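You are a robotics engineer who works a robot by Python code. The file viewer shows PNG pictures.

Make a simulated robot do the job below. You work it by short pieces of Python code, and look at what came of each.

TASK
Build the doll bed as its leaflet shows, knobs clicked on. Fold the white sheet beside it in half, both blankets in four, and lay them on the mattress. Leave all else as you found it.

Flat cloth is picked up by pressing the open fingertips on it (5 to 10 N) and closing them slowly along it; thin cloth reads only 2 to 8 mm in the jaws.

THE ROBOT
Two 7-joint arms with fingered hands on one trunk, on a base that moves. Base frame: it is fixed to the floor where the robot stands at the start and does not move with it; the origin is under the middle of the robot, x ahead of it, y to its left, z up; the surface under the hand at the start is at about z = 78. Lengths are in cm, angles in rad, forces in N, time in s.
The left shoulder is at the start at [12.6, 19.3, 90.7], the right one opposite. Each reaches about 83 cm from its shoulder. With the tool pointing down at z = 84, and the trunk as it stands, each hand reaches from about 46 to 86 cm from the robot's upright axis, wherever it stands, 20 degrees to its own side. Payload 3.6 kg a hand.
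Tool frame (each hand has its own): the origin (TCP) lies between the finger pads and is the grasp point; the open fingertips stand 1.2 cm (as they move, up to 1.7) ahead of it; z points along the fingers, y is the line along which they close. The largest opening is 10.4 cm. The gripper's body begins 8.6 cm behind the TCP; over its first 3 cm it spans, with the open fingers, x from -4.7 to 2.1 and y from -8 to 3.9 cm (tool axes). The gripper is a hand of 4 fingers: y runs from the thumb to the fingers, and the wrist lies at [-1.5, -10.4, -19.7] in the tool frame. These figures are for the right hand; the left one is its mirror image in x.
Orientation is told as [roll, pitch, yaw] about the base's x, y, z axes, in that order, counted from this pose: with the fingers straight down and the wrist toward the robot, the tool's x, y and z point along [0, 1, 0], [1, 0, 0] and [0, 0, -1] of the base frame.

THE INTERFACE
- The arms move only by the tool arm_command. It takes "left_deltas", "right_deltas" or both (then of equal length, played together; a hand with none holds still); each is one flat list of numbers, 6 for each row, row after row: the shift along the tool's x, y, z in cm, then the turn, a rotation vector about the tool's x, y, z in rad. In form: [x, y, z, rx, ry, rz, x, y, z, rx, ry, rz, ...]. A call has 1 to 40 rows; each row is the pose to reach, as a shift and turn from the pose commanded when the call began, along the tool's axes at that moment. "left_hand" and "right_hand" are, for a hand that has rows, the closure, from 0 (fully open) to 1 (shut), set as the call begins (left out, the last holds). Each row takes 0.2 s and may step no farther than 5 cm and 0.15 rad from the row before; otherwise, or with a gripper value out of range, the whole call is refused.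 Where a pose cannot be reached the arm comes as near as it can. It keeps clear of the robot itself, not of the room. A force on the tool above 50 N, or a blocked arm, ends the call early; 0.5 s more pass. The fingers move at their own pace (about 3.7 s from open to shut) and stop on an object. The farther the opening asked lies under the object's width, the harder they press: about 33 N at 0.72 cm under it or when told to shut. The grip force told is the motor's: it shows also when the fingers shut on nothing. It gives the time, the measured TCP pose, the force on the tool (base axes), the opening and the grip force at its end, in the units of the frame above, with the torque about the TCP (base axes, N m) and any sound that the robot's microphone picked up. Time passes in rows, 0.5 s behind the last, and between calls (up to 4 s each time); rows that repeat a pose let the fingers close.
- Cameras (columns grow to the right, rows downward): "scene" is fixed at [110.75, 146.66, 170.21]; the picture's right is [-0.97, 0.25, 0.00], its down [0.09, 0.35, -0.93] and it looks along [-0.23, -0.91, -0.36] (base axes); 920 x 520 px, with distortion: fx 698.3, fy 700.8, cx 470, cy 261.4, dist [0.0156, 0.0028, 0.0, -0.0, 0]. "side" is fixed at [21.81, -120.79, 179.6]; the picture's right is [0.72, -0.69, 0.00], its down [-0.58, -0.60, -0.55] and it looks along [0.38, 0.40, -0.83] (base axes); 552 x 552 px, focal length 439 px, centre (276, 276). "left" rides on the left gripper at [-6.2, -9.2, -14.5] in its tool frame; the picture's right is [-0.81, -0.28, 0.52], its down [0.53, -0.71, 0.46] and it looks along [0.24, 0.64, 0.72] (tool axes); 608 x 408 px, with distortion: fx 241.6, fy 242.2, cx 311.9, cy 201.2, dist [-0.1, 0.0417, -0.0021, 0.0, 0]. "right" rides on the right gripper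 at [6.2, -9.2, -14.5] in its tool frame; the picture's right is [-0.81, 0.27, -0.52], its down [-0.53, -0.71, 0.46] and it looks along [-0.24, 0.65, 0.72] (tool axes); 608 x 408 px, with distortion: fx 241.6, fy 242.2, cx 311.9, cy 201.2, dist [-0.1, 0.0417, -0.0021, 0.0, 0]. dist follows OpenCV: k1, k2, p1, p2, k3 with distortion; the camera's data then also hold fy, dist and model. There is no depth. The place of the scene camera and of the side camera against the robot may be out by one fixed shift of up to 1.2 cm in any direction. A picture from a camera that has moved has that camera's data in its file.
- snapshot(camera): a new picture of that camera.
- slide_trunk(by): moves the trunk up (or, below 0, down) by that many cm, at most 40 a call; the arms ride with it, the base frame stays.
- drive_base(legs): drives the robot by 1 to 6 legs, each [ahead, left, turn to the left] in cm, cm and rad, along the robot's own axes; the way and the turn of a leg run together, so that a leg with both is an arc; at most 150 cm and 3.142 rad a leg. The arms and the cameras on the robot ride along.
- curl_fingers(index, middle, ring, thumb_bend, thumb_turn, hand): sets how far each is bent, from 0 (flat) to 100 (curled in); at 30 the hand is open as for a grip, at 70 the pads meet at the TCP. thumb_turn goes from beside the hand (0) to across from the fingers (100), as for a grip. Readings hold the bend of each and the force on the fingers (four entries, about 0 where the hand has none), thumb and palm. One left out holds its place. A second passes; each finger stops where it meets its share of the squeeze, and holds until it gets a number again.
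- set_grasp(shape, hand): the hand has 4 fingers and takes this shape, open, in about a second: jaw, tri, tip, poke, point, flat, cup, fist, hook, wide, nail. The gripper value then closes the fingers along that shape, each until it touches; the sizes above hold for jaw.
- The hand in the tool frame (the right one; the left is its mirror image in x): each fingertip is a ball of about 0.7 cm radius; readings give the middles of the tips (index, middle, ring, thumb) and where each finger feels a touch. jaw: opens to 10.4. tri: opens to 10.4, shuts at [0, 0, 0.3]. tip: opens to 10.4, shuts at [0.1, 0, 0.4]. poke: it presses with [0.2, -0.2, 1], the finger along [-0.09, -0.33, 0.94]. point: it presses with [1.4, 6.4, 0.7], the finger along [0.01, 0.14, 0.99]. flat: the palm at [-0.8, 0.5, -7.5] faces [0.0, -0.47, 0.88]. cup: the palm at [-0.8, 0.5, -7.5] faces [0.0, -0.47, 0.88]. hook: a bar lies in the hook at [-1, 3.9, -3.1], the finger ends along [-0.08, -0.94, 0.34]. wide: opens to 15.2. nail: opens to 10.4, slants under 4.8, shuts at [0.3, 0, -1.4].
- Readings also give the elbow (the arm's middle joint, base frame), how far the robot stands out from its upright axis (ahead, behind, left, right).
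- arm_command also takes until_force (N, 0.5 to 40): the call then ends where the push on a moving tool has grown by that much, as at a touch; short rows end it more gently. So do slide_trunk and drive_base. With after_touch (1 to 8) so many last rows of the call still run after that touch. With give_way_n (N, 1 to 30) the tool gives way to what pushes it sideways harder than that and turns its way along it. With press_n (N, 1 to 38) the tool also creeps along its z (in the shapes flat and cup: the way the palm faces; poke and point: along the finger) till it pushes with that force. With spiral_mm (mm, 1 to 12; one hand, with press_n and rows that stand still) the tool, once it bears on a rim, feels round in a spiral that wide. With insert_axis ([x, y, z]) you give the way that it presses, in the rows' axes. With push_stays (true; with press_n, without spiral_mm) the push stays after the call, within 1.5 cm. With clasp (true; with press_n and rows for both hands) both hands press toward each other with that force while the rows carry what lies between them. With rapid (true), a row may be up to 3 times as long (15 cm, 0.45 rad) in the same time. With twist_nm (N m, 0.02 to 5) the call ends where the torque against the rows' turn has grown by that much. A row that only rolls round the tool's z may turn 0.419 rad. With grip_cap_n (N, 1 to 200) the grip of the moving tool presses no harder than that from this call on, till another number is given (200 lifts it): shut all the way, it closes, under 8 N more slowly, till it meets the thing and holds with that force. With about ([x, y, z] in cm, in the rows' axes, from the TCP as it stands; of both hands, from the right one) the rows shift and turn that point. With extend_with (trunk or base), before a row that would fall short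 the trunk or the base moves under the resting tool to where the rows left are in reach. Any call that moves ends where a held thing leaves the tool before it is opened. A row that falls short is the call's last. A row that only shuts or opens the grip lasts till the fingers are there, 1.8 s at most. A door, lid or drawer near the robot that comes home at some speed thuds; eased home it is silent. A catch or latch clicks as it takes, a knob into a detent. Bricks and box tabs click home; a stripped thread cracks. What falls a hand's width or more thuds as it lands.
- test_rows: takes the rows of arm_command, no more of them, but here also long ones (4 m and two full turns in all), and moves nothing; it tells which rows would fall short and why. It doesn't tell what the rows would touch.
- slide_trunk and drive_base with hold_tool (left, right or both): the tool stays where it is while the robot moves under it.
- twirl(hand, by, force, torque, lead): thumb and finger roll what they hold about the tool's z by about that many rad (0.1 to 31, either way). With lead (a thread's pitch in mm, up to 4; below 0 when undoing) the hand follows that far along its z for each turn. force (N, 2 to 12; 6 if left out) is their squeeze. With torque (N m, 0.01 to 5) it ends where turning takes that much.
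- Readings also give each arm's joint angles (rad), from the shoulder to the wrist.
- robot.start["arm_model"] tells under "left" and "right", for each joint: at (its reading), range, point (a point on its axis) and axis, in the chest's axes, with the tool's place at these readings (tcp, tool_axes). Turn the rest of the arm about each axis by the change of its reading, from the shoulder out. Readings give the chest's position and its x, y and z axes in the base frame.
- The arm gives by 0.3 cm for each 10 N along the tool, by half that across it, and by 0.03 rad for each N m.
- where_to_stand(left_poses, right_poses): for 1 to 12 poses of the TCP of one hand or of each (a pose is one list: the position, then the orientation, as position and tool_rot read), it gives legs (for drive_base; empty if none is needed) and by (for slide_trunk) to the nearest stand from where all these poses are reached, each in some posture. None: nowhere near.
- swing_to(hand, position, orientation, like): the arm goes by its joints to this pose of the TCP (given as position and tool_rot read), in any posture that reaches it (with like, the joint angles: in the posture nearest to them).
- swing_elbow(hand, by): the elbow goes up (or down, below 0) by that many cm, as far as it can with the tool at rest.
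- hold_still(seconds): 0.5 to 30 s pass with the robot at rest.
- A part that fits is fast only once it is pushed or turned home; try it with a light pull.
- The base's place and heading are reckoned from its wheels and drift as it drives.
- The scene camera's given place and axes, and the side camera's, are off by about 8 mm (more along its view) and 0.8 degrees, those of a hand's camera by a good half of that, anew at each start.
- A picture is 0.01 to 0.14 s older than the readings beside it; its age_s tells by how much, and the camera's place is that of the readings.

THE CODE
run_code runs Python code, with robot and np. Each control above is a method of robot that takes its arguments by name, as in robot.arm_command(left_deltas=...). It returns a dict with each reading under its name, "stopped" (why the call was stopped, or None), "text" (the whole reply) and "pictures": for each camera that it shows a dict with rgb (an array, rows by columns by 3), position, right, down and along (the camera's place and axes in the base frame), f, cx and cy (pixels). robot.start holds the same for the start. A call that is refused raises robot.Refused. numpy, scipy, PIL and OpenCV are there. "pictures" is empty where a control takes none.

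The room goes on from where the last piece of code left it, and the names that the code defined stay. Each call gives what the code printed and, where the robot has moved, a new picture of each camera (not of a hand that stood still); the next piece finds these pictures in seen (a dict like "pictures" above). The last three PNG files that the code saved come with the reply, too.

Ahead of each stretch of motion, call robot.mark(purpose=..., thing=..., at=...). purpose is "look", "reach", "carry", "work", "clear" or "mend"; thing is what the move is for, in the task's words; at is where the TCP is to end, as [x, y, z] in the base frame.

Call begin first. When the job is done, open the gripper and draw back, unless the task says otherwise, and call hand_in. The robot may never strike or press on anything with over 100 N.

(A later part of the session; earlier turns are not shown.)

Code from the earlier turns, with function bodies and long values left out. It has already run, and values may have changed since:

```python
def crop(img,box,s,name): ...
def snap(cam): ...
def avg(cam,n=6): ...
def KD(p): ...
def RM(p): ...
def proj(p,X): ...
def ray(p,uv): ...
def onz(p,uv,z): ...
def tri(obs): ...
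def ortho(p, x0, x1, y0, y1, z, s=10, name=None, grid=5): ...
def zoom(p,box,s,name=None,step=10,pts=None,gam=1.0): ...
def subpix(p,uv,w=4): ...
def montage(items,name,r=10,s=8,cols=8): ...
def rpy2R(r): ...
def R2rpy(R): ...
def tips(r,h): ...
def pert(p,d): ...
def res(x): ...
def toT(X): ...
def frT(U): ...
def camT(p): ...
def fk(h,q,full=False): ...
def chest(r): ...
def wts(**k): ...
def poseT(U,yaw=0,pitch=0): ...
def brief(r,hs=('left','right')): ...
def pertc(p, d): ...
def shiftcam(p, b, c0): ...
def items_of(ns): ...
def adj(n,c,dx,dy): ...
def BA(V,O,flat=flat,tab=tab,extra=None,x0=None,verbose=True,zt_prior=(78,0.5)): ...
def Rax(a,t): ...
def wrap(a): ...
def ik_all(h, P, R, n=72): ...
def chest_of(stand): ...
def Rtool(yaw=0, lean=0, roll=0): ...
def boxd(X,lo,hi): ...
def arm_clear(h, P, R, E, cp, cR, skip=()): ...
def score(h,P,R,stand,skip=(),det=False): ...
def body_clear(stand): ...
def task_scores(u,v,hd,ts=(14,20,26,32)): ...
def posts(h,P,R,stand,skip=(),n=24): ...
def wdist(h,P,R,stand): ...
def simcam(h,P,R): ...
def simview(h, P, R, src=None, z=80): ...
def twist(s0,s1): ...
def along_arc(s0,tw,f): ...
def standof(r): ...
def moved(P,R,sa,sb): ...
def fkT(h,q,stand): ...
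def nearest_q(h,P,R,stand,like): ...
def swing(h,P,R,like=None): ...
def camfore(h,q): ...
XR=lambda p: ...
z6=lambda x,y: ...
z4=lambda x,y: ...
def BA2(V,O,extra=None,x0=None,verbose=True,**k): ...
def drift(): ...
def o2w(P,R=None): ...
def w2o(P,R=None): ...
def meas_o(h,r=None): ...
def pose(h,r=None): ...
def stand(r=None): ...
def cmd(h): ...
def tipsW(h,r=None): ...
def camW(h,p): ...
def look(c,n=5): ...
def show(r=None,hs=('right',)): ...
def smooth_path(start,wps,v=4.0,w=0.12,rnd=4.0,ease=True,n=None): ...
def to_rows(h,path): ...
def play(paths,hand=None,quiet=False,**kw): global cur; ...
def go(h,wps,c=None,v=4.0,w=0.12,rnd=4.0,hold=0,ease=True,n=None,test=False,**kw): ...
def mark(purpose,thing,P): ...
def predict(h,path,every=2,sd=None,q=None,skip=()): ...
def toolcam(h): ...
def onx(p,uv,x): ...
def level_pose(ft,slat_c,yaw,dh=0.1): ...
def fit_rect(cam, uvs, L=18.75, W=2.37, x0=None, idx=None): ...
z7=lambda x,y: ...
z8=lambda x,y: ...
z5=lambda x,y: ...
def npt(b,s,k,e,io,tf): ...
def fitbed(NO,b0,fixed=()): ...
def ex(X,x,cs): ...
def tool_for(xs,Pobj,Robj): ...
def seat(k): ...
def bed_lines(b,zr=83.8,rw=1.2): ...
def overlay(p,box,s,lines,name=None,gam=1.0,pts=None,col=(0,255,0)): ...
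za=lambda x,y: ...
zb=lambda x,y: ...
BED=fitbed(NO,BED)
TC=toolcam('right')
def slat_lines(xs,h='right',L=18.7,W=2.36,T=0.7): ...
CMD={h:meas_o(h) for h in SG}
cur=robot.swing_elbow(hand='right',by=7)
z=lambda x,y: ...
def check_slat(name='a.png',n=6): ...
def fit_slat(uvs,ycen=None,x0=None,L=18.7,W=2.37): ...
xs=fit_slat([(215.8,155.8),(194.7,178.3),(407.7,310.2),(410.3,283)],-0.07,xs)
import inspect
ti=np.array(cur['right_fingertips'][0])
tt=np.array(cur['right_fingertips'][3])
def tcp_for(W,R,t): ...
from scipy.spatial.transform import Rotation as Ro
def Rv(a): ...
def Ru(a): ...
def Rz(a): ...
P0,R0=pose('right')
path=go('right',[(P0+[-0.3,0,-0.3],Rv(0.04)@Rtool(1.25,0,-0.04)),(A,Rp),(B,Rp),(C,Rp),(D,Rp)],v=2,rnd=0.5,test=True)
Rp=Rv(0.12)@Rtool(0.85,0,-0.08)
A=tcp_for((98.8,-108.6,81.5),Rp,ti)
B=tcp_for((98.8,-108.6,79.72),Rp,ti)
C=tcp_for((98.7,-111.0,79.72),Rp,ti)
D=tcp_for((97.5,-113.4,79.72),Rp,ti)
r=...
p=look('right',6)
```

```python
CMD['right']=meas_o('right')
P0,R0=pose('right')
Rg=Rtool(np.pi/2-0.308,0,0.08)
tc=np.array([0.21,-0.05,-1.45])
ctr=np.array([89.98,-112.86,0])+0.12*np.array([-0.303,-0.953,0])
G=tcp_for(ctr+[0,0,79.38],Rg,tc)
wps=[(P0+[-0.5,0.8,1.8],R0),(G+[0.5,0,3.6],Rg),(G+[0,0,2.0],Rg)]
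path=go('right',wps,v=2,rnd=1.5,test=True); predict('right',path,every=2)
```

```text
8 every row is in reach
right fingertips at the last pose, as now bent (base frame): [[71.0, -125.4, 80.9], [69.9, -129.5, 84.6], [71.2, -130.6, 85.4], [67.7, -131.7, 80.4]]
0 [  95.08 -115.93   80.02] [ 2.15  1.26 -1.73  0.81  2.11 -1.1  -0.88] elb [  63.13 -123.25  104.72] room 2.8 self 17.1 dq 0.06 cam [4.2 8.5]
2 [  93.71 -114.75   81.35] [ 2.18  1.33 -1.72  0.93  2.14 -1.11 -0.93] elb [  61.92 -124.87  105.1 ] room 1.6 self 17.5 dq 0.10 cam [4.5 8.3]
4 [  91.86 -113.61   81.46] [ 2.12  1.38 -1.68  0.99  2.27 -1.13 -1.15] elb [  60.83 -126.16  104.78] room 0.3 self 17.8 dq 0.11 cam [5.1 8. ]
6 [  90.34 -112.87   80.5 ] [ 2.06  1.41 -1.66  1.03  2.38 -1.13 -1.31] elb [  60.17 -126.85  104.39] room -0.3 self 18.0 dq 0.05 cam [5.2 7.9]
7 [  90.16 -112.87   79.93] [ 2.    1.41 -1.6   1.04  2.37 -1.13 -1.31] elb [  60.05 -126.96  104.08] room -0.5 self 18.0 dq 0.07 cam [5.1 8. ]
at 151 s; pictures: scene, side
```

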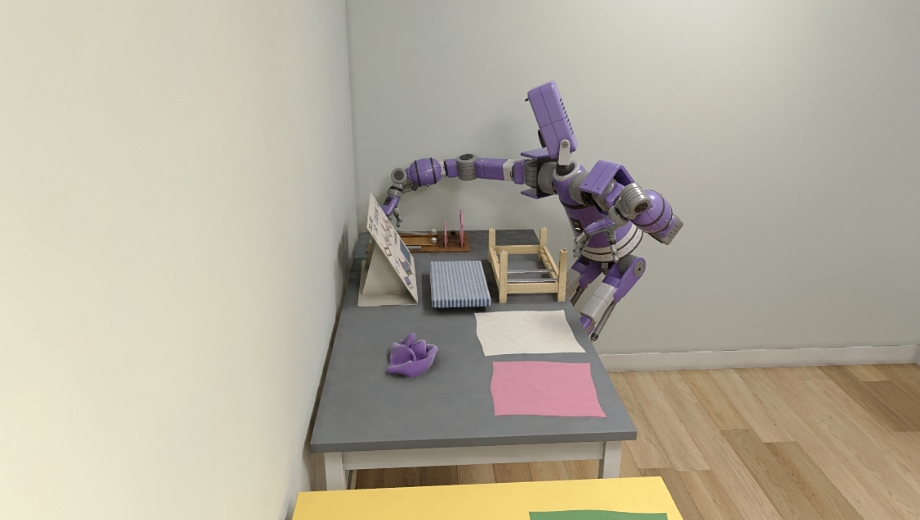

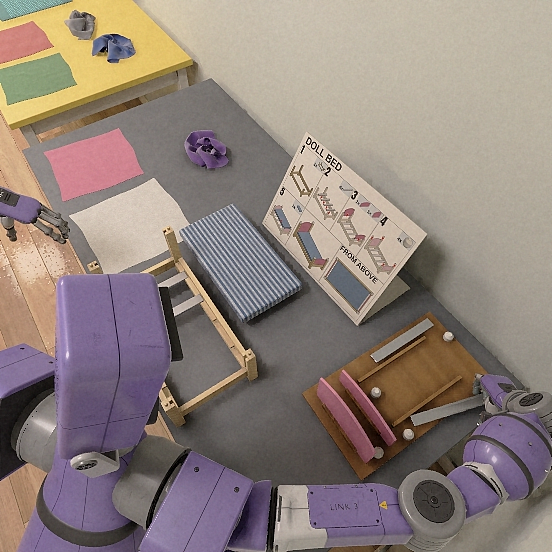

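```python
def Rt_(ax,a):
    v=np.zeros(3); v['xyz'.index(ax)]=a; return Ro.from_rotvec(v).as_matrix()
for a in (0.12,0.16):
    Rg=Rtool(np.pi/2-0.308,0,0.06)@Rt_('y',a)
    print(Rg[:,2])
    G=tcp_for(ctr+[0,0,79.42],Rg,tc)
    wps=[(P0+[-0.5,0.8,1.8],R0),(G+[0.5,0,3.6],Rg),(G+[0,0,2.0],Rg),(G,Rg)]
    path=go('right',wps,v=2,rnd=1.5,test=True); predict('right',path,every=2)
```

```text
[-0.11  0.1  -0.99]
9 every row is in reach
right fingertips at the last pose, as now bent (base frame): [[70.9, -125.3, 78.8], [70.3, -129.6, 82.5], [71.7, -130.7, 83.1], [67.6, -131.7, 78.5]]
0 [  95.09 -115.95   79.98] [ 2.15  1.26 -1.73  0.81  2.11 -1.1  -0.88] elb [  63.14 -123.23  104.7 ] room 2.8 self 17.1 dq 0.06 cam [4.2 8.5]
2 [  93.66 -114.73   81.36] [ 2.14  1.3  -1.67  0.88  2.14 -1.15 -0.94] elb [  62.39 -124.28  104.85] room 2.2 self 17.4 dq 0.11 cam [4.8 8.1]
4 [  91.64 -113.53   81.49] [ 2.12  1.31 -1.69  0.85  2.32 -1.25 -1.18] elb [  62.23 -124.47  104.63] room 1.4 self 17.4 dq 0.12 cam [6.  7.4]
6 [  90.07 -112.85   80.08] [ 2.05  1.31 -1.67  0.85  2.43 -1.28 -1.32] elb [  62.09 -124.6   103.9 ] room 1.1 self 17.4 dq 0.05 cam [6.3 7.1]
8 [  89.99 -112.85   77.96] [ 1.97  1.3  -1.65  0.83  2.46 -1.25 -1.36] elb [  62.28 -124.26  103.07] room 1.2 self 17.3 dq 0.03 cam [6.1 7.3]
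[-0.15  0.11 -0.98]
9 every row is in reach
right fingertips at the last pose, as now bent (base frame): [[70.9, -125.3, 78.9], [70.4, -129.7, 82.4], [71.8, -130.8, 83.0], [67.6, -131.7, 78.5]]
0 [  95.09 -115.95   79.98] [ 2.15  1.26 -1.73  0.81  2.11 -1.1  -0.88] elb [  63.14 -123.24  104.71] room 2.8 self 17.1 dq 0.06 cam [4.2 8.5]
2 [  93.64 -114.73   81.36] [ 2.15  1.29 -1.69  0.86  2.16 -1.16 -0.95] elb [  62.55 -124.05  104.89] room 2.3 self 17.3 dq 0.12 cam [4.9 8.1]
4 [  91.61 -113.53   81.49] [ 2.05  1.28 -1.57  0.79  2.29 -1.3  -1.17] elb [  62.68 -123.83  104.03] room 1.6 self 17.2 dq 0.11 cam [6.3 7. ]
6 [  90.02 -112.83   80.1 ] [ 1.94  1.27 -1.5   0.77  2.37 -1.36 -1.3 ] elb [  62.69 -123.7   102.97] room 1.3 self 17.2 dq 0.06 cam [6.8 6.6]
8 [  89.94 -112.83   77.96] [ 1.88  1.26 -1.49  0.74  2.4  -1.33 -1.34] elb [  62.85 -123.33  102.11] room 1.5 self 17.0 dq 0.02 cam [6.6 6.7]
at 151 s; pictures: scene, side
```

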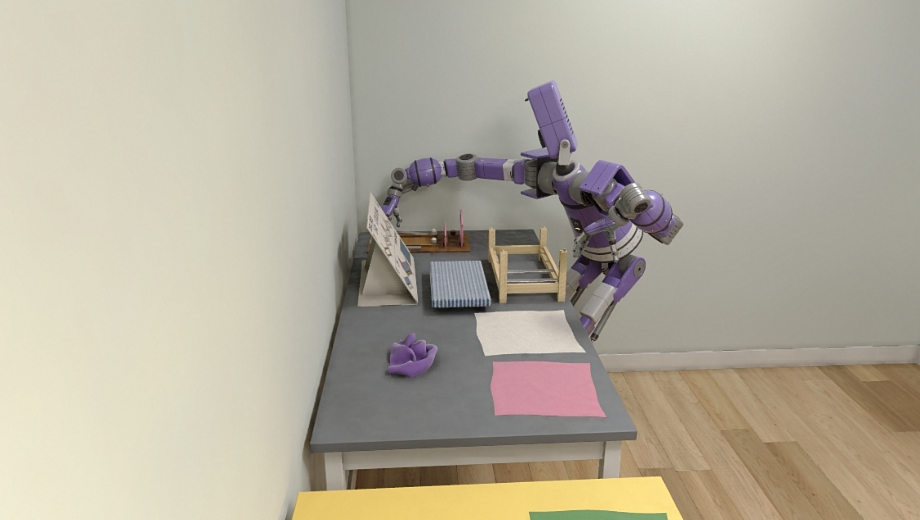

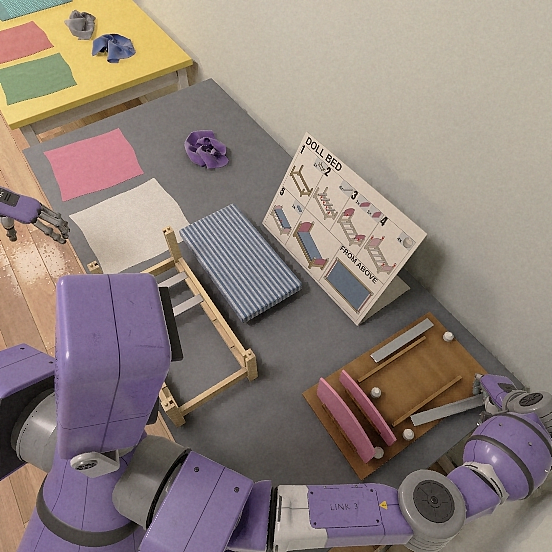

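```python
Rg=Rtool(np.pi/2-0.308,0,0.05)@Rt_('y',0.13)
G=tcp_for(ctr+[0,0,79.44],Rg,tc)
mark('reach','slat 3',G)
wps=[(P0+[-0.5,0.8,1.8],R0),(G+[0.5,0,3.4],Rg),(G+[0,0,1.6],Rg)]
r=go('right',wps,c=0.69,v=2,rnd=1.5)
print(tipsW('right'),cur['right_fingertips'])
p=look('right',6)
zoom(p,(200,130,400,350),4.5,'a.png',step=10)
ortho(p,78,104,-120,-104,79.57,40,'b.png',1)
```

```text
t 153.2 stopped: None | trunk 14.7
 right P [  90.02 -112.82   79.6 ] rpy [ 0.145 -0.047  1.262] F [ 0.41 -0.03  0.5 ] Tq [-0.03  0.07  0.03] w 3.24 g 0.0 ff [0.0, 0.0, 0.0, 0.0, 0.1, 0.0]
   q [ 2.    1.29 -1.61  0.8   2.41 -1.31 -1.33] elb [  62.2  -123.77  103.4 ] camfore [6.5 6.9]
  > right joints allow a turn about the tool's z of: [3.316, -0.175]
  > stops so far: 1
[[  90.71 -110.76   81.  ]
 [  91.26 -113.84   84.04]
 [  92.73 -114.67   84.64]
 [  89.43 -115.19   80.95]] [[0.15, 2.23, -1.29], [-0.84, -0.39, -4.63], [-2.38, -0.71, -5.48], [0.05, -2.37, -1.47]]
at 153 s; pictures: scene, right, side, a.png, b.png
```

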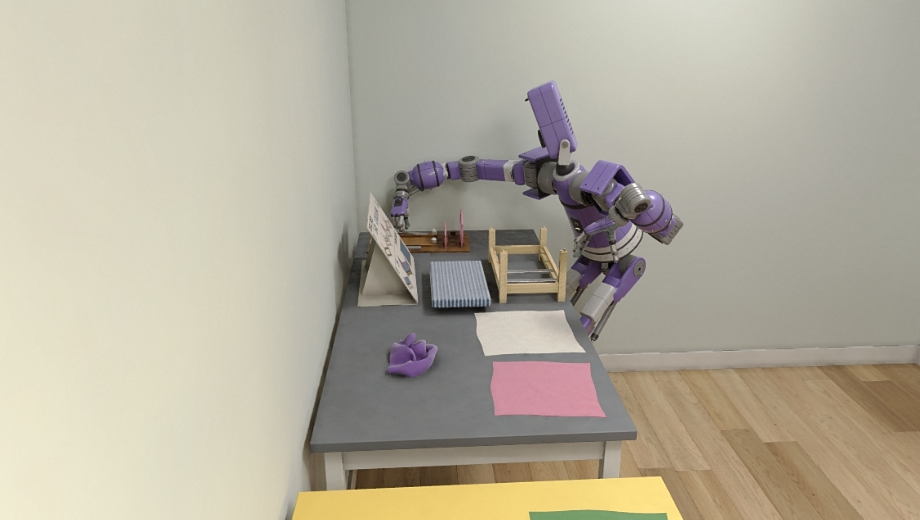

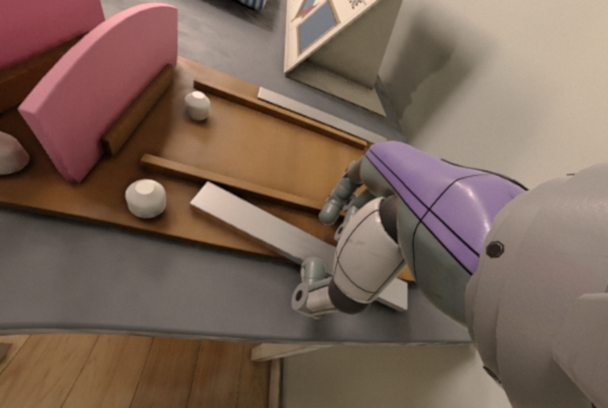

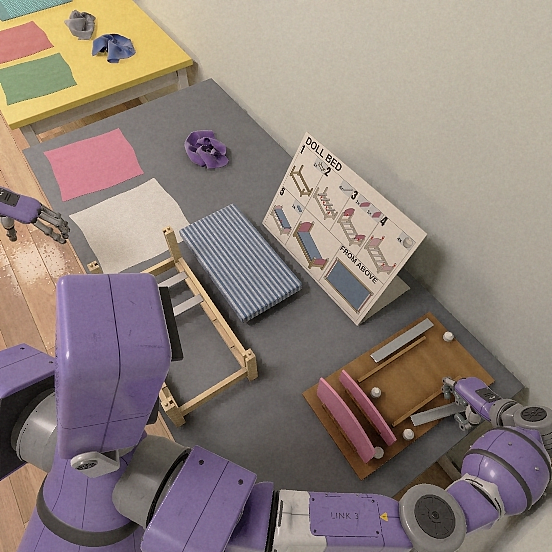

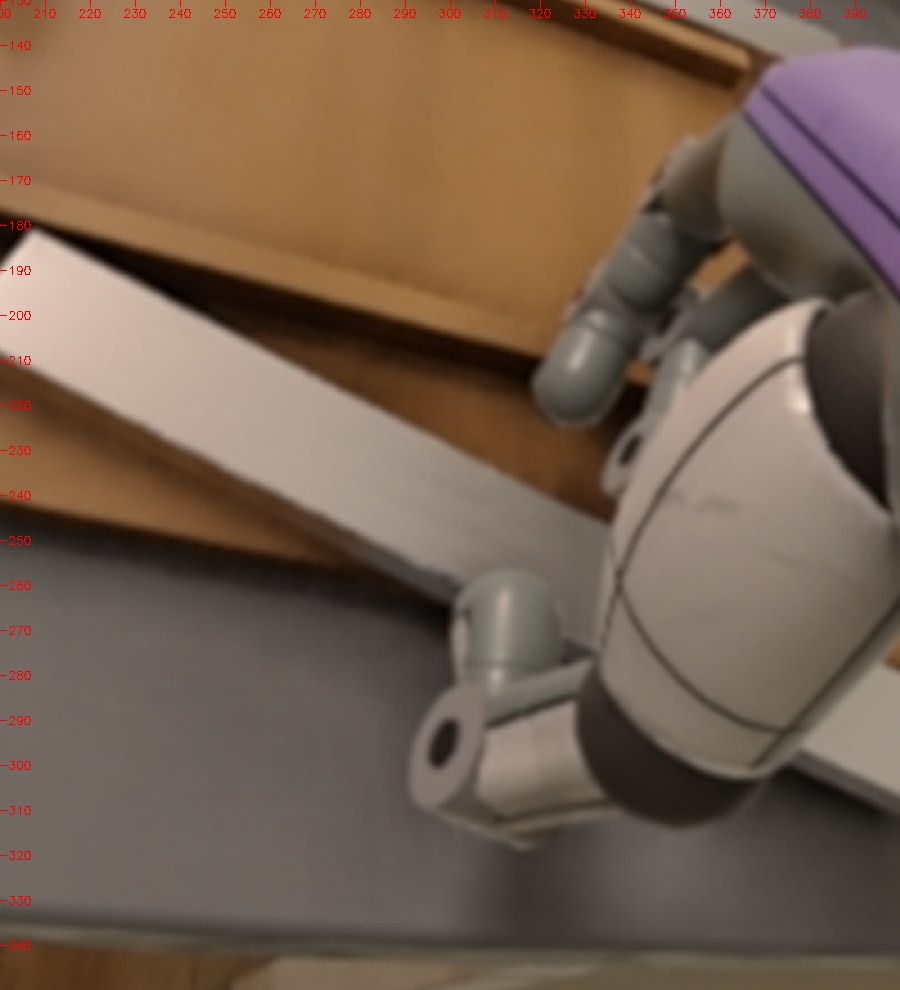

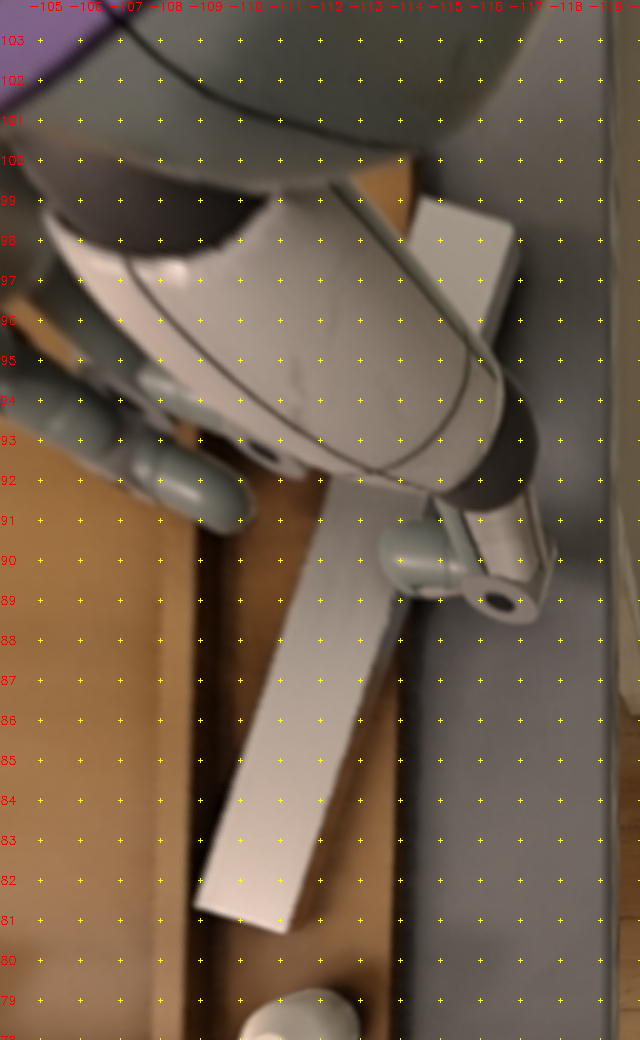

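```python
CMD['right']=meas_o('right')
r=go('right',[(G+[0,0,-0.25],Rg)],v=0.3,ease=False,until_force=3)
print(tipsW('right'))
z=tipsW('right')[0][2]
if z<79.72:
    P,R=cmd('right')
    r=play({'right':[(P,R)]*7},{'right':1.0},press_n=3,grip_cap_n=5)
    print(tipsW('right'))
    CMD['right']=meas_o('right'); P,R=pose('right')
    mark('carry','slat 3',P+[0,0,3])
    r=go('right',[(P+[0,0,3.0],R)],v=0.6)
p=look('right',6)
zoom(p,(170,130,440,350),4.5,'a.png',step=10)
```

```text
t 155.0 stopped: stopped in row 6 (right hand): the force on the tool changed by as much as was asked; the commanded pose now lies on the row's line, as far along as the tool got | trunk 14.7
 right P [  89.97 -112.85   78.52] rpy [ 0.147 -0.049  1.26 ] F [ 0.45 -0.23  1.9 ] Tq [0.02 0.04 0.03] w 3.24 g 0.0 ff [1.3, 0.1, 0.0, 0.1, 0.0, 0.0]
   q [ 1.97  1.28 -1.6   0.79  2.42 -1.29 -1.35] elb [  62.36 -123.54  103.  ] camfore [6.3 7. ]
  > right_touch: [[0.0, 3.9, -1.07], -, -, -]
  > right joints allow a turn about the tool's z of: [3.316, -0.175]
  > stops so far: 1
  > stopped in row 6 (right hand): the force on the tool changed by as much as was asked; the commanded pose now lies on the row's line, as far along as the tool got
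[[  90.67 -110.81   79.93]
 [  91.22 -113.89   82.95]
 [  92.69 -114.73   83.55]
 [  89.38 -115.23   79.86]]
at 155 s; pictures: scene, right, side, a.png
```

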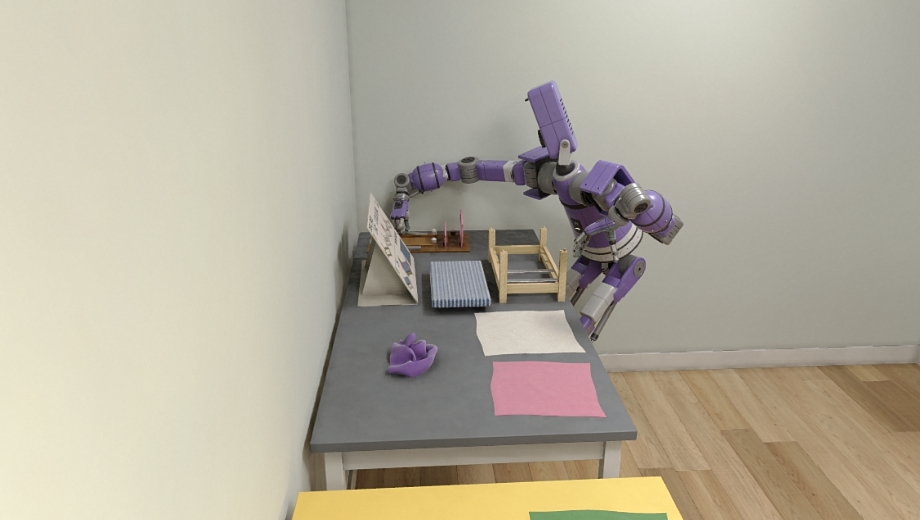

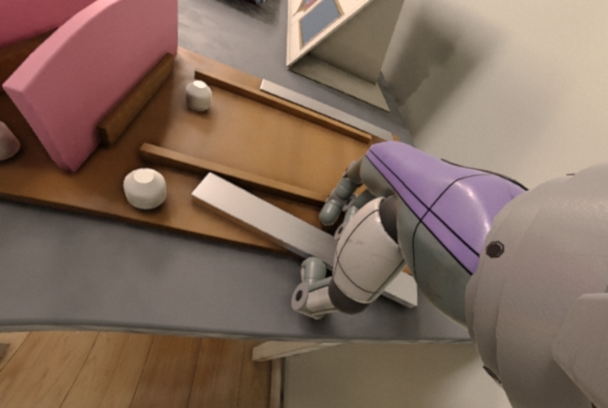

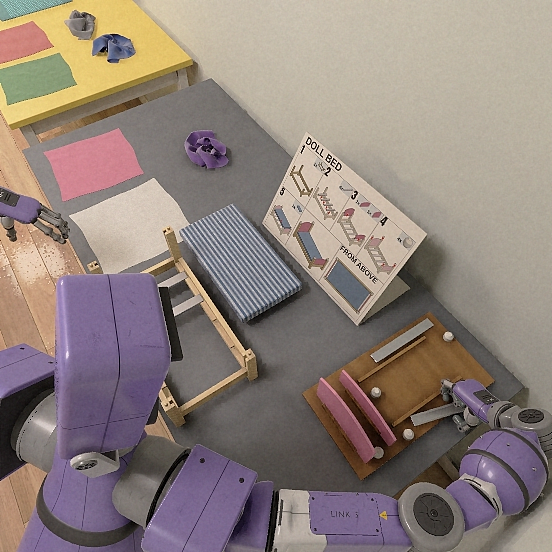

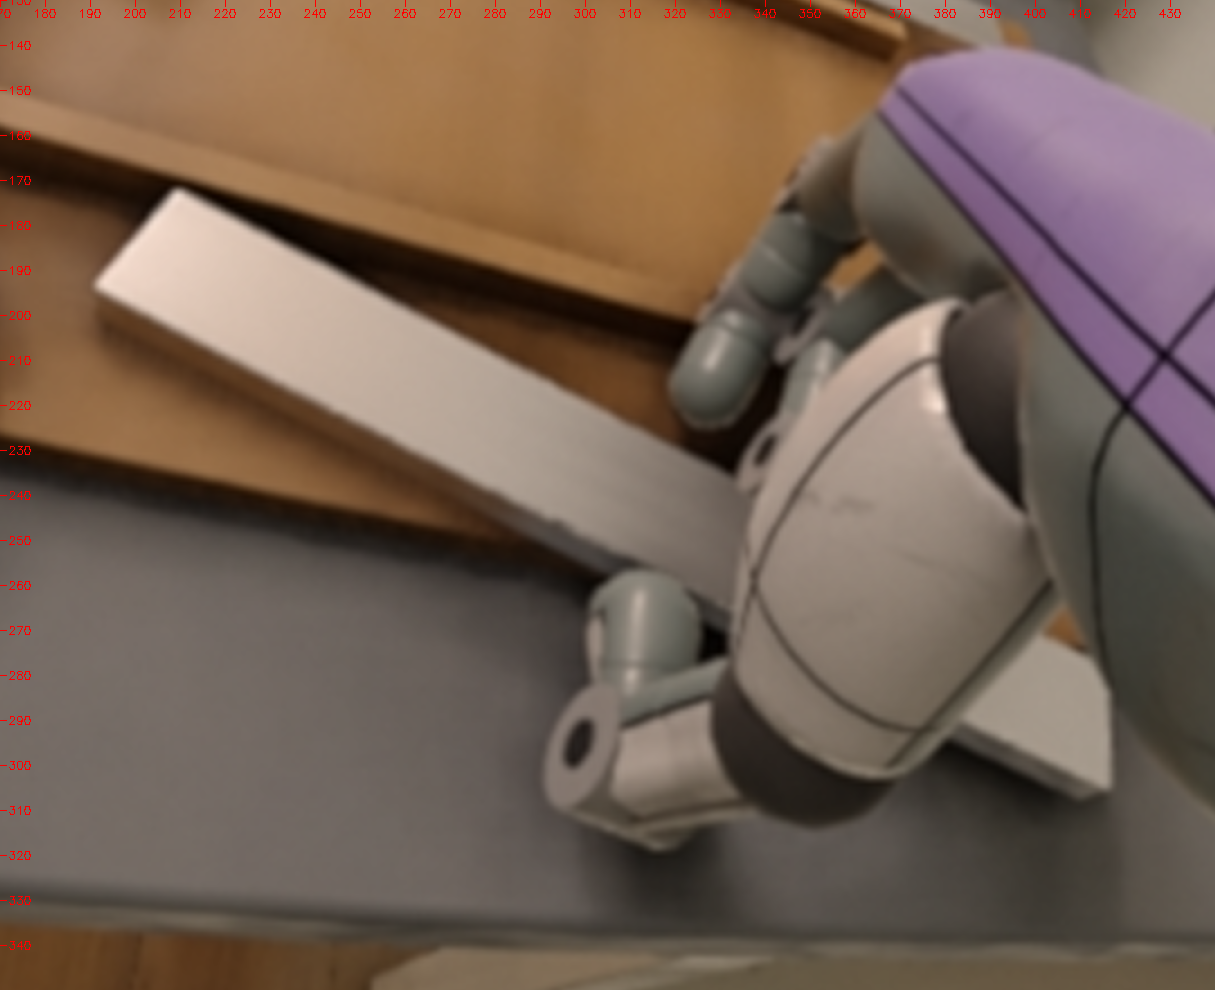

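```python
CMD['right']=meas_o('right'); P,R=pose('right')
d=np.array([-0.303,-0.953,0])
mark('reach','slat 3',P+0.95*d+[0,0,-0.35])
path=[(P+d*0.95*k/4+np.array([0,0,-0.40*k/4]),R) for k in range(1,5)]
r=play({'right':path},{'right':0.73})
print(tipsW('right'))
p=look('right',6)
zoom(p,(170,130,440,350),4.5,'a.png',step=10)
```

```text
t 156.1 stopped: None | trunk 14.7
 right P [  89.62 -113.79   78.06] rpy [ 0.147 -0.047  1.26 ] F [0.16 0.23 0.5 ] Tq [-0.04  0.02  0.01] w 2.82 g 0.0 ff [0.1, 0.0, 0.1, 0.1, 0.0, 0.1]
   q [ 1.95  1.29 -1.6   0.78  2.44 -1.3  -1.37] elb [  62.11 -123.89  102.9 ] camfore [6.4 7. ]
  > right joints allow a turn about the tool's z of: [3.316, -0.175]
  > stops so far: 1
[[  90.18 -111.8    79.55]
 [  90.87 -114.82   82.49]
 [  92.33 -115.66   83.09]
 [  88.95 -115.98   79.46]]
at 156 s; pictures: scene, right, side, a.png
```

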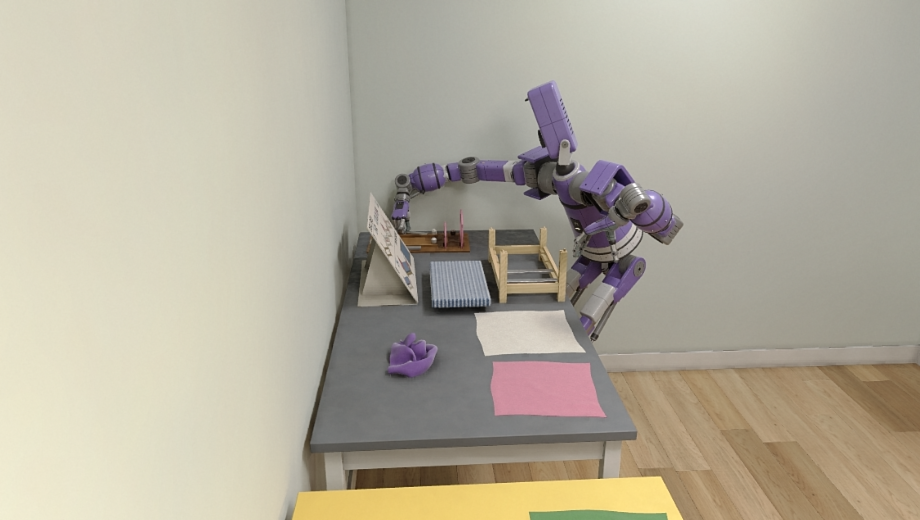

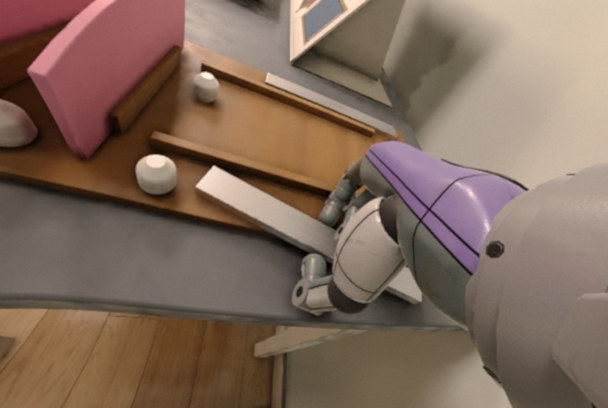

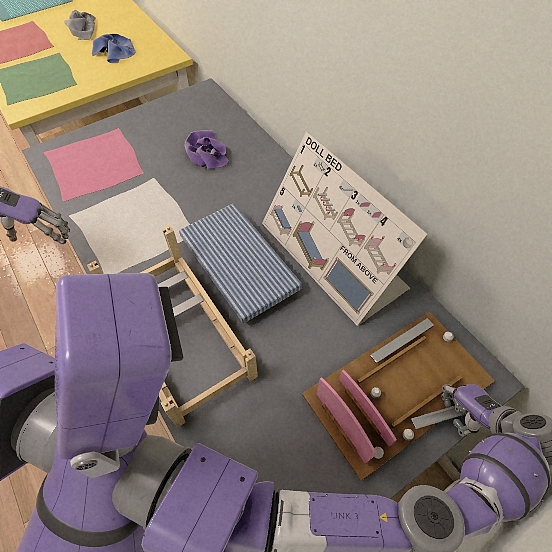

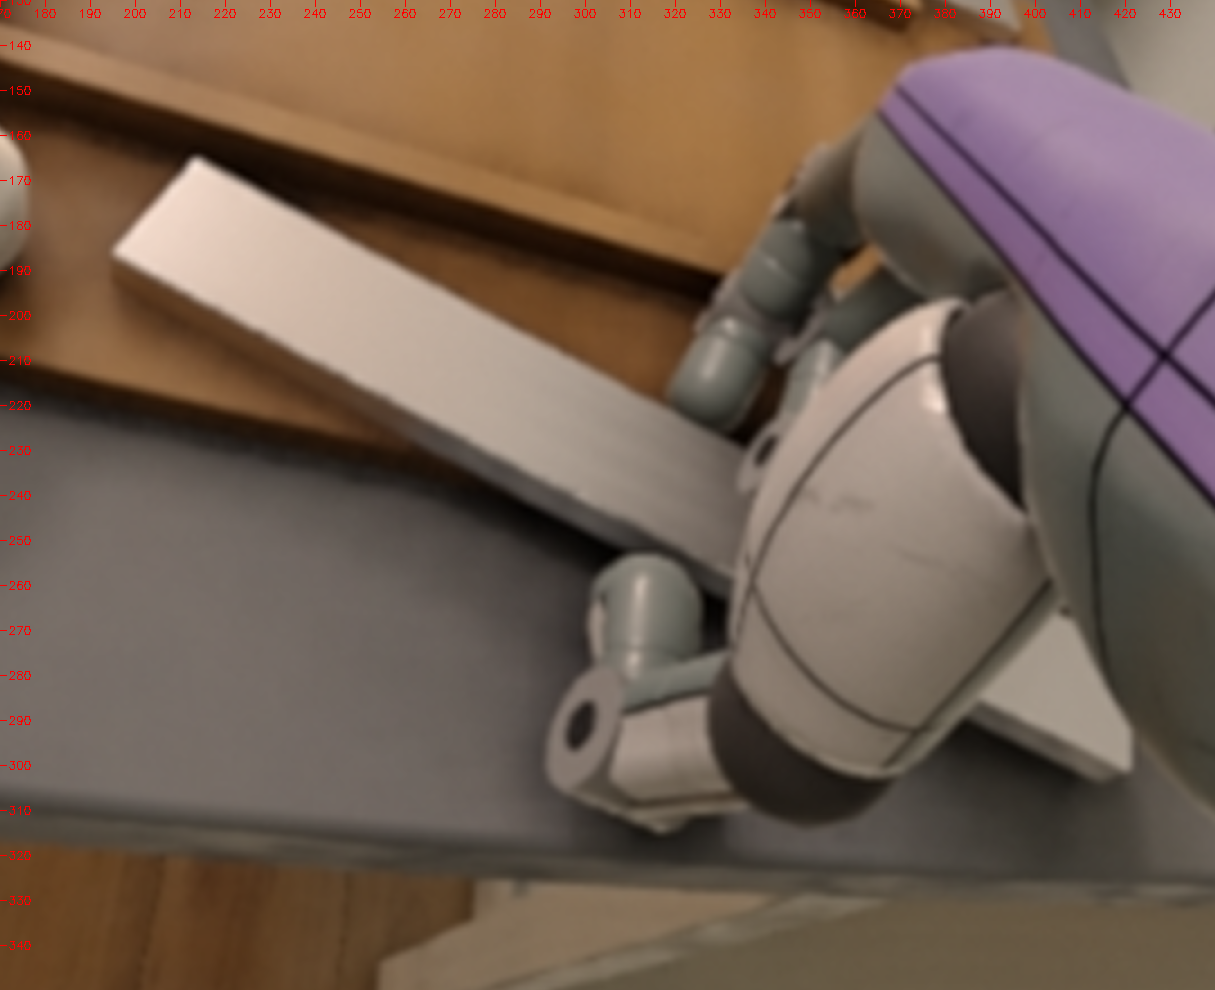

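```python
CMD['right']=meas_o('right'); P,R=pose('right')
path=[(P-d*0.3*min(k,3)/3,R) for k in range(1,8)]
r=play({'right':path},{'right':1.0},press_n=2,grip_cap_n=5)
print(tipsW('right'))
CMD['right']=meas_o('right'); P,R=pose('right')
mark('carry','slat 3',P+[0,0,3])
r=go('right',[(P+[0,0.3,3.0],R)],v=0.6)
p=look('right',6)
zoom(p,(170,130,440,350),4.5,'a.png',step=10)
```

```text
t 157.7 stopped: None | trunk 14.7
 right P [  89.68 -113.48   78.02] rpy [ 0.147 -0.047  1.26 ] F [-0.11 -0.53  2.6 ] Tq [-0.02  0.04  0.02] w 1.92 g 4.5 ff [5.6, 0.0, 0.0, 0.1, 5.8, 0.0]
   q [ 1.95  1.29 -1.59  0.78  2.43 -1.29 -1.37] elb [  62.1  -123.79  102.8 ] camfore [6.3 7. ]
  > left_mean force: [0.37, 0.11, -0.08]
  > right_mean force: [-0.05, -0.55, 1.76]
  > right_touch: [[0.36, 1.23, -1.27], -, -, [0.16, -1.22, -1.54]]
  > right joints allow a turn about the tool's z of: [3.316, -0.175]
  > stops so far: 1
[[  90.17 -111.95   79.45]
 [  91.25 -114.55   83.32]
 [  92.58 -115.44   83.82]
 [  89.11 -115.28   79.48]]
t 159.3 stopped: None | trunk 14.7
 right P [  89.74 -113.21   80.92] rpy [ 0.145 -0.047  1.262] F [-0.13 -0.43  0.  ] Tq [ 0.04  0.02 -0.01] w 1.89 g 5.4 ff [5.0, 0.0, 0.0, 0.1, 4.9, 0.0]
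   q [ 2.01  1.31 -1.57  0.83  2.36 -1.33 -1.29] elb [  61.79 -124.35  103.8 ] camfore [6.6 6.8]
  > right_touch: [[0.18, 1.17, -1.28], -, -, [0.19, -1.19, -1.47]]
  > right joints allow a turn about the tool's z of: [3.316, -0.175]
  > stops so far: 1
at 159 s; pictures: scene, right, side, a.png
```

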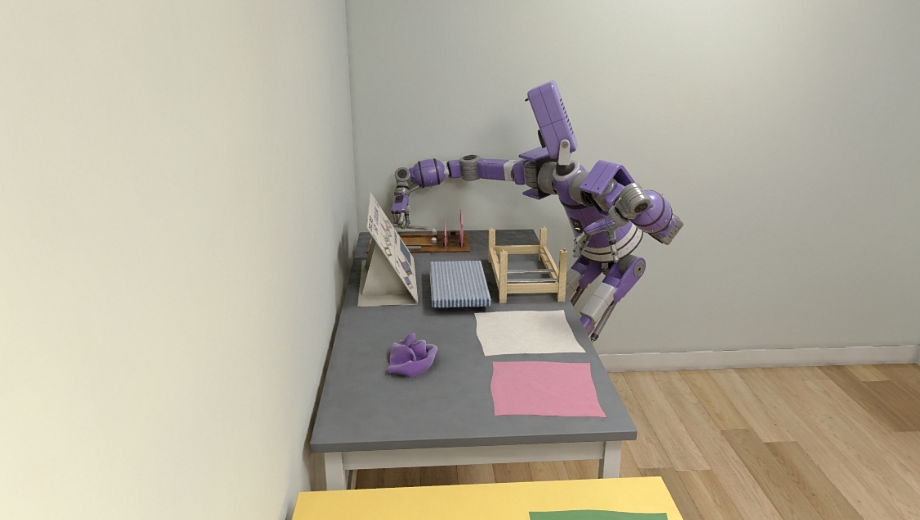

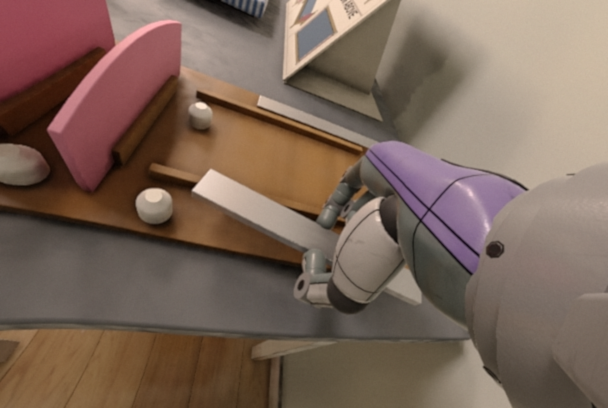

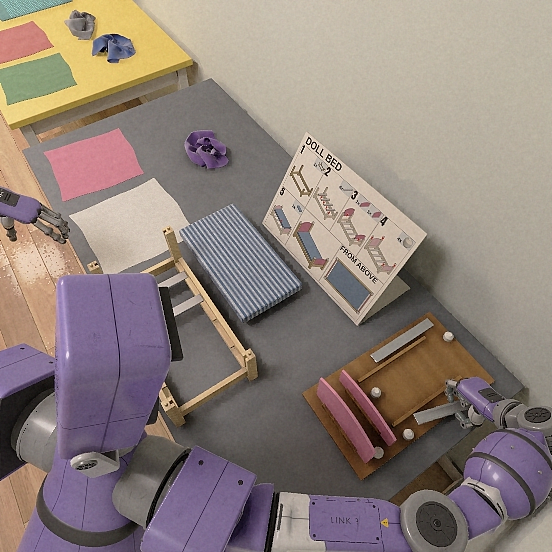

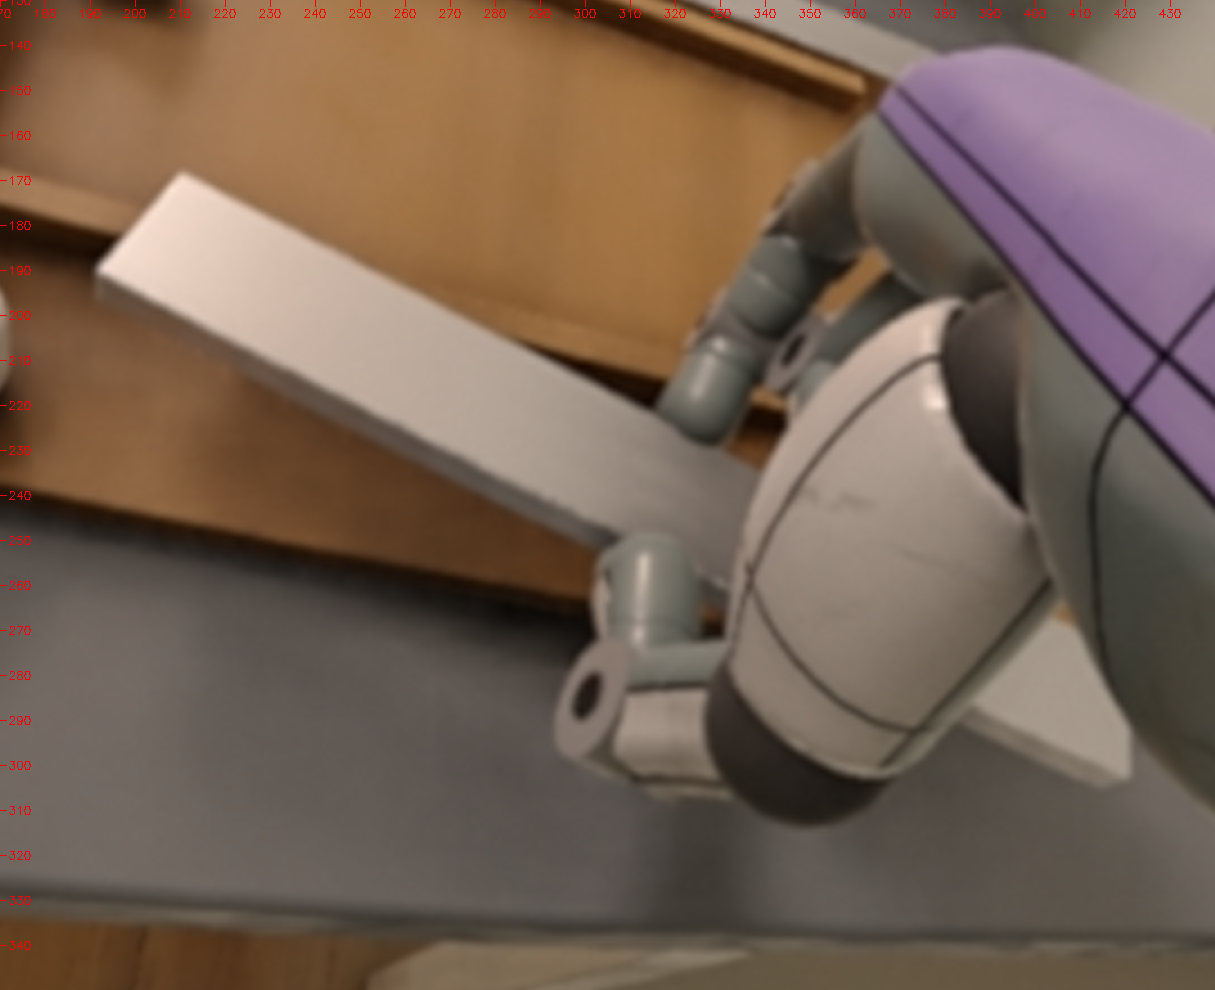

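```python
p=look('right',10)
zoom(p,(180,158,230,208),16,'a.png',step=5)
zoom(p,(380,260,430,310),16,'b.png',step=5)
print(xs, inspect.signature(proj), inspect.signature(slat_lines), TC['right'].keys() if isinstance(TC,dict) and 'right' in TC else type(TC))
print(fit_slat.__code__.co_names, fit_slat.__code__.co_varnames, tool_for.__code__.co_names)
```

```text
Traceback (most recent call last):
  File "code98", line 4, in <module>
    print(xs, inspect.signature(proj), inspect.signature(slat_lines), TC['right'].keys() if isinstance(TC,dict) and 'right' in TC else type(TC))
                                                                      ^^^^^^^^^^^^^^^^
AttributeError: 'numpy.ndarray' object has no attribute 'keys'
at 159 s; pictures: a.png, b.png
```

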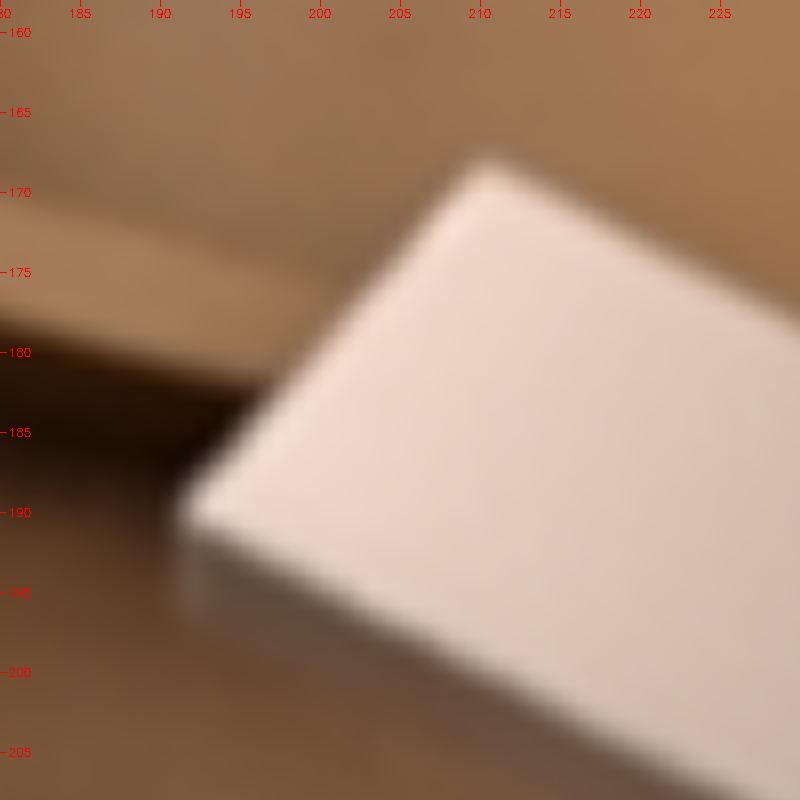

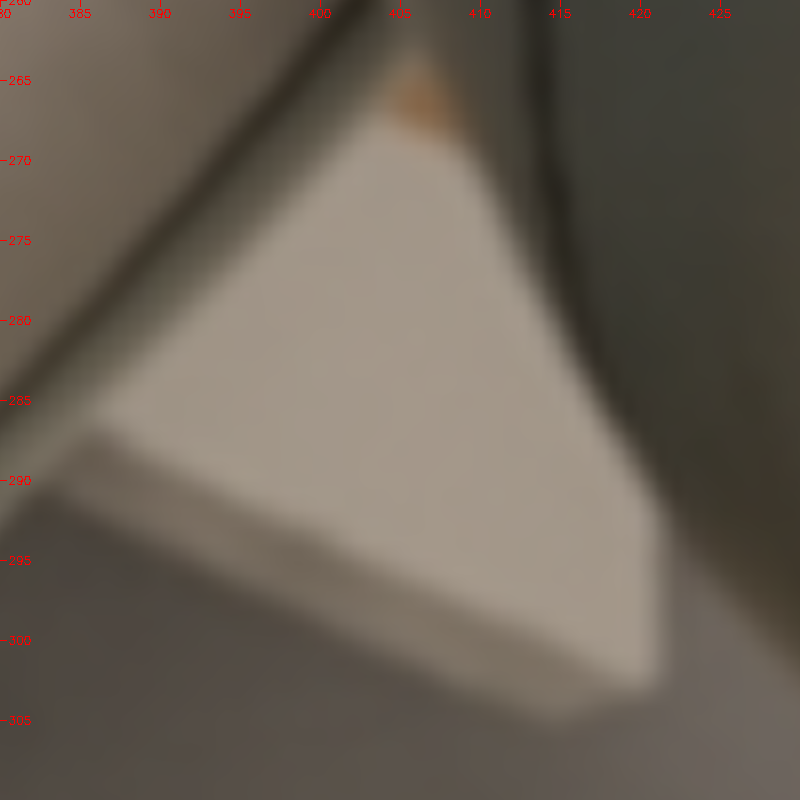

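```python
xs_old=xs.copy(); print(xs_old)
res=fit_slat([(210.3,167.4),(190.5,190.2),(421.2,303.5),(421.9,276.6)],-0.02,xs_old)
print(res)
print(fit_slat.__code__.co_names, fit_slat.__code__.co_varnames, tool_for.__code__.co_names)
print(seat(0),seat(1),seat(2))
```

```text
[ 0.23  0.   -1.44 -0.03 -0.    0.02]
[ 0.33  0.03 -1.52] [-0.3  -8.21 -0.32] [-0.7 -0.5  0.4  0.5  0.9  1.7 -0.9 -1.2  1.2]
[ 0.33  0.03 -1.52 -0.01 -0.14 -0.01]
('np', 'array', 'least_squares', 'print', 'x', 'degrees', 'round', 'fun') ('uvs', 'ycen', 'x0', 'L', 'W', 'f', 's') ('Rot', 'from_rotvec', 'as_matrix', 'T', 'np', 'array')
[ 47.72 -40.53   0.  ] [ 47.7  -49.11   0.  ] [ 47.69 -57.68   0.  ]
at 159 s; pictures: none, as the robot has not moved
```

```python
xs=res.copy()
CMD['right']=meas_o('right'); P0,R0=pose('right')
Ph,Rh=tool_for(xs,seat(3)+[0,0,84.95],Rtool(np.pi/2+BED[2]))
print(Ph,R2rpy(Rh))
wps=[(np.array([90.5,-108,84.5]),Rtool(1.4,0,0)@Rt_('y',0.1)),(np.array([89.5,-98,90.]),Rh),(np.array([78,-86,94.5]),Rh),(np.array([62,-69,93.5]),Rh),(Ph+[0,0,6.5],Rh),(Ph+[0,0,1.5],Rh)]
path=go('right',wps,v=3,rnd=5,test=True); predict('right',path,every=2)
```

```text
[ 47.78 -66.3   83.4 ] [0.14 0.01 1.56]
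33 every row is in reach
right fingertips at the last pose, as now bent (base frame): [[35.9, -73.5, 86.2], [37.3, -75.8, 90.4], [39.0, -76.3, 90.9], [35.4, -76.9, 86.4]]
0 [  89.77 -113.01   81.06] [ 2.    1.33 -1.55  0.87  2.35 -1.32 -1.27] elb [  61.82 -124.93  103.8 ] room 1.0 self 17.5 dq 0.04 cam [6.5 6.9]
2 [  90.   -111.42   82.15] [ 2.03  1.31 -1.53  0.89  2.29 -1.34 -1.24] elb [  62.26 -124.39  104.06] room 2.1 self 17.4 dq 0.04 cam [6.6 6.7]
4 [  90.37 -108.2    84.31] [ 2.07  1.25 -1.47  0.93  2.18 -1.38 -1.19] elb [  63.29 -123.01  104.5 ] room 3.5 self 17.0 dq 0.06 cam [6.9 6.5]
6 [  90.04 -103.38   87.04] [ 2.17  1.17 -1.51  0.94  2.17 -1.44 -1.14] elb [  64.73 -120.74  105.58] room 5.8 self 16.3 dq 0.04 cam [7.2 6.2]
8 [ 89.28 -98.4   89.73] [ 2.23  1.07 -1.52  0.94  2.17 -1.49 -1.08] elb [  66.1  -118.    106.62] room 8.5 self 15.3 dq 0.05 cam [7.4 5.9]
10 [ 85.88 -94.22  91.42] [ 2.25  1.12 -1.5   1.2   2.14 -1.41 -0.88] elb [  65.47 -119.29  106.96] room 7.2 self 15.8 dq 0.14 cam [6.4 6.9]
12 [ 82.01 -90.19  92.93] [ 2.3   1.13 -1.52  1.41  2.11 -1.33 -0.69] elb [  65.16 -119.82  107.56] room 6.7 self 16.0 dq 0.10 cam [5.2 7.9]
14 [ 78.14 -86.14  94.29] [ 2.36  1.11 -1.56  1.58  2.09 -1.25 -0.52] elb [  65.33 -119.34  108.5 ] room 7.2 self 15.8 dq 0.09 cam [3.8 8.7]
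16 [ 74.19 -81.95  94.26] [ 2.37  1.06 -1.57  1.72  2.03 -1.16 -0.34] elb [  65.91 -118.01  108.95] room 8.5 self 15.3 dq 0.09 cam [2.2 9.2]
18 [ 70.22 -77.74  94.01] [ 2.39  0.99 -1.59  1.82  1.96 -1.08 -0.16] elb [  66.75 -115.74  109.53] room 10.8 self 14.6 dq 0.09 cam [0.6 9.5]
20 [ 66.26 -73.53  93.77] [ 2.4   0.88 -1.6   1.88  1.87 -1.01  0.02] elb [  67.6  -112.55  110.23] room 12.3 self 13.4 dq 0.09 cam [-1.   9.4]
22 [ 62.19 -69.54  93.44] [ 2.41  0.75 -1.62  1.92  1.78 -0.96  0.21] elb [  68.16 -108.75  110.97] room 13.0 self 12.0 dq 0.09 cam [-2.5  9.1]
24 [ 56.89 -68.03  92.21] [ 2.43  0.68 -1.66  2.05  1.65 -0.9   0.45] elb [  68.16 -106.48  111.87] room 11.4 self 11.0 dq 0.13 cam [-4.2  8.5]
26 [ 51.38 -66.98  90.81] [ 2.45  0.58 -1.7   2.16  1.49 -0.86  0.72] elb [  67.96 -103.42  112.64] room 10.9 self 8.1 dq 0.14 cam [-5.9  7.4]
28 [ 47.96 -66.33  88.65] [ 2.44  0.49 -1.74  2.21  1.33 -0.84  0.91] elb [  67.7  -100.72  112.53] room 10.5 self 7.3 dq 0.07 cam [-6.9  6.5]
30 [ 47.78 -66.3   85.87] [ 2.37  0.48 -1.78  2.22  1.22 -0.84  0.95] elb [  68.   -100.2   110.56] room 8.7 self 8.6 dq 0.05 cam [-7.1  6.2]
32 [ 47.78 -66.3   84.9 ] [ 2.35  0.48 -1.79  2.21  1.19 -0.83  0.96] elb [  68.09 -100.08  109.88] room 7.8 self 8.7 dq 0.01 cam [-7.2  6.2]
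at 159 s; pictures: scene, side
```

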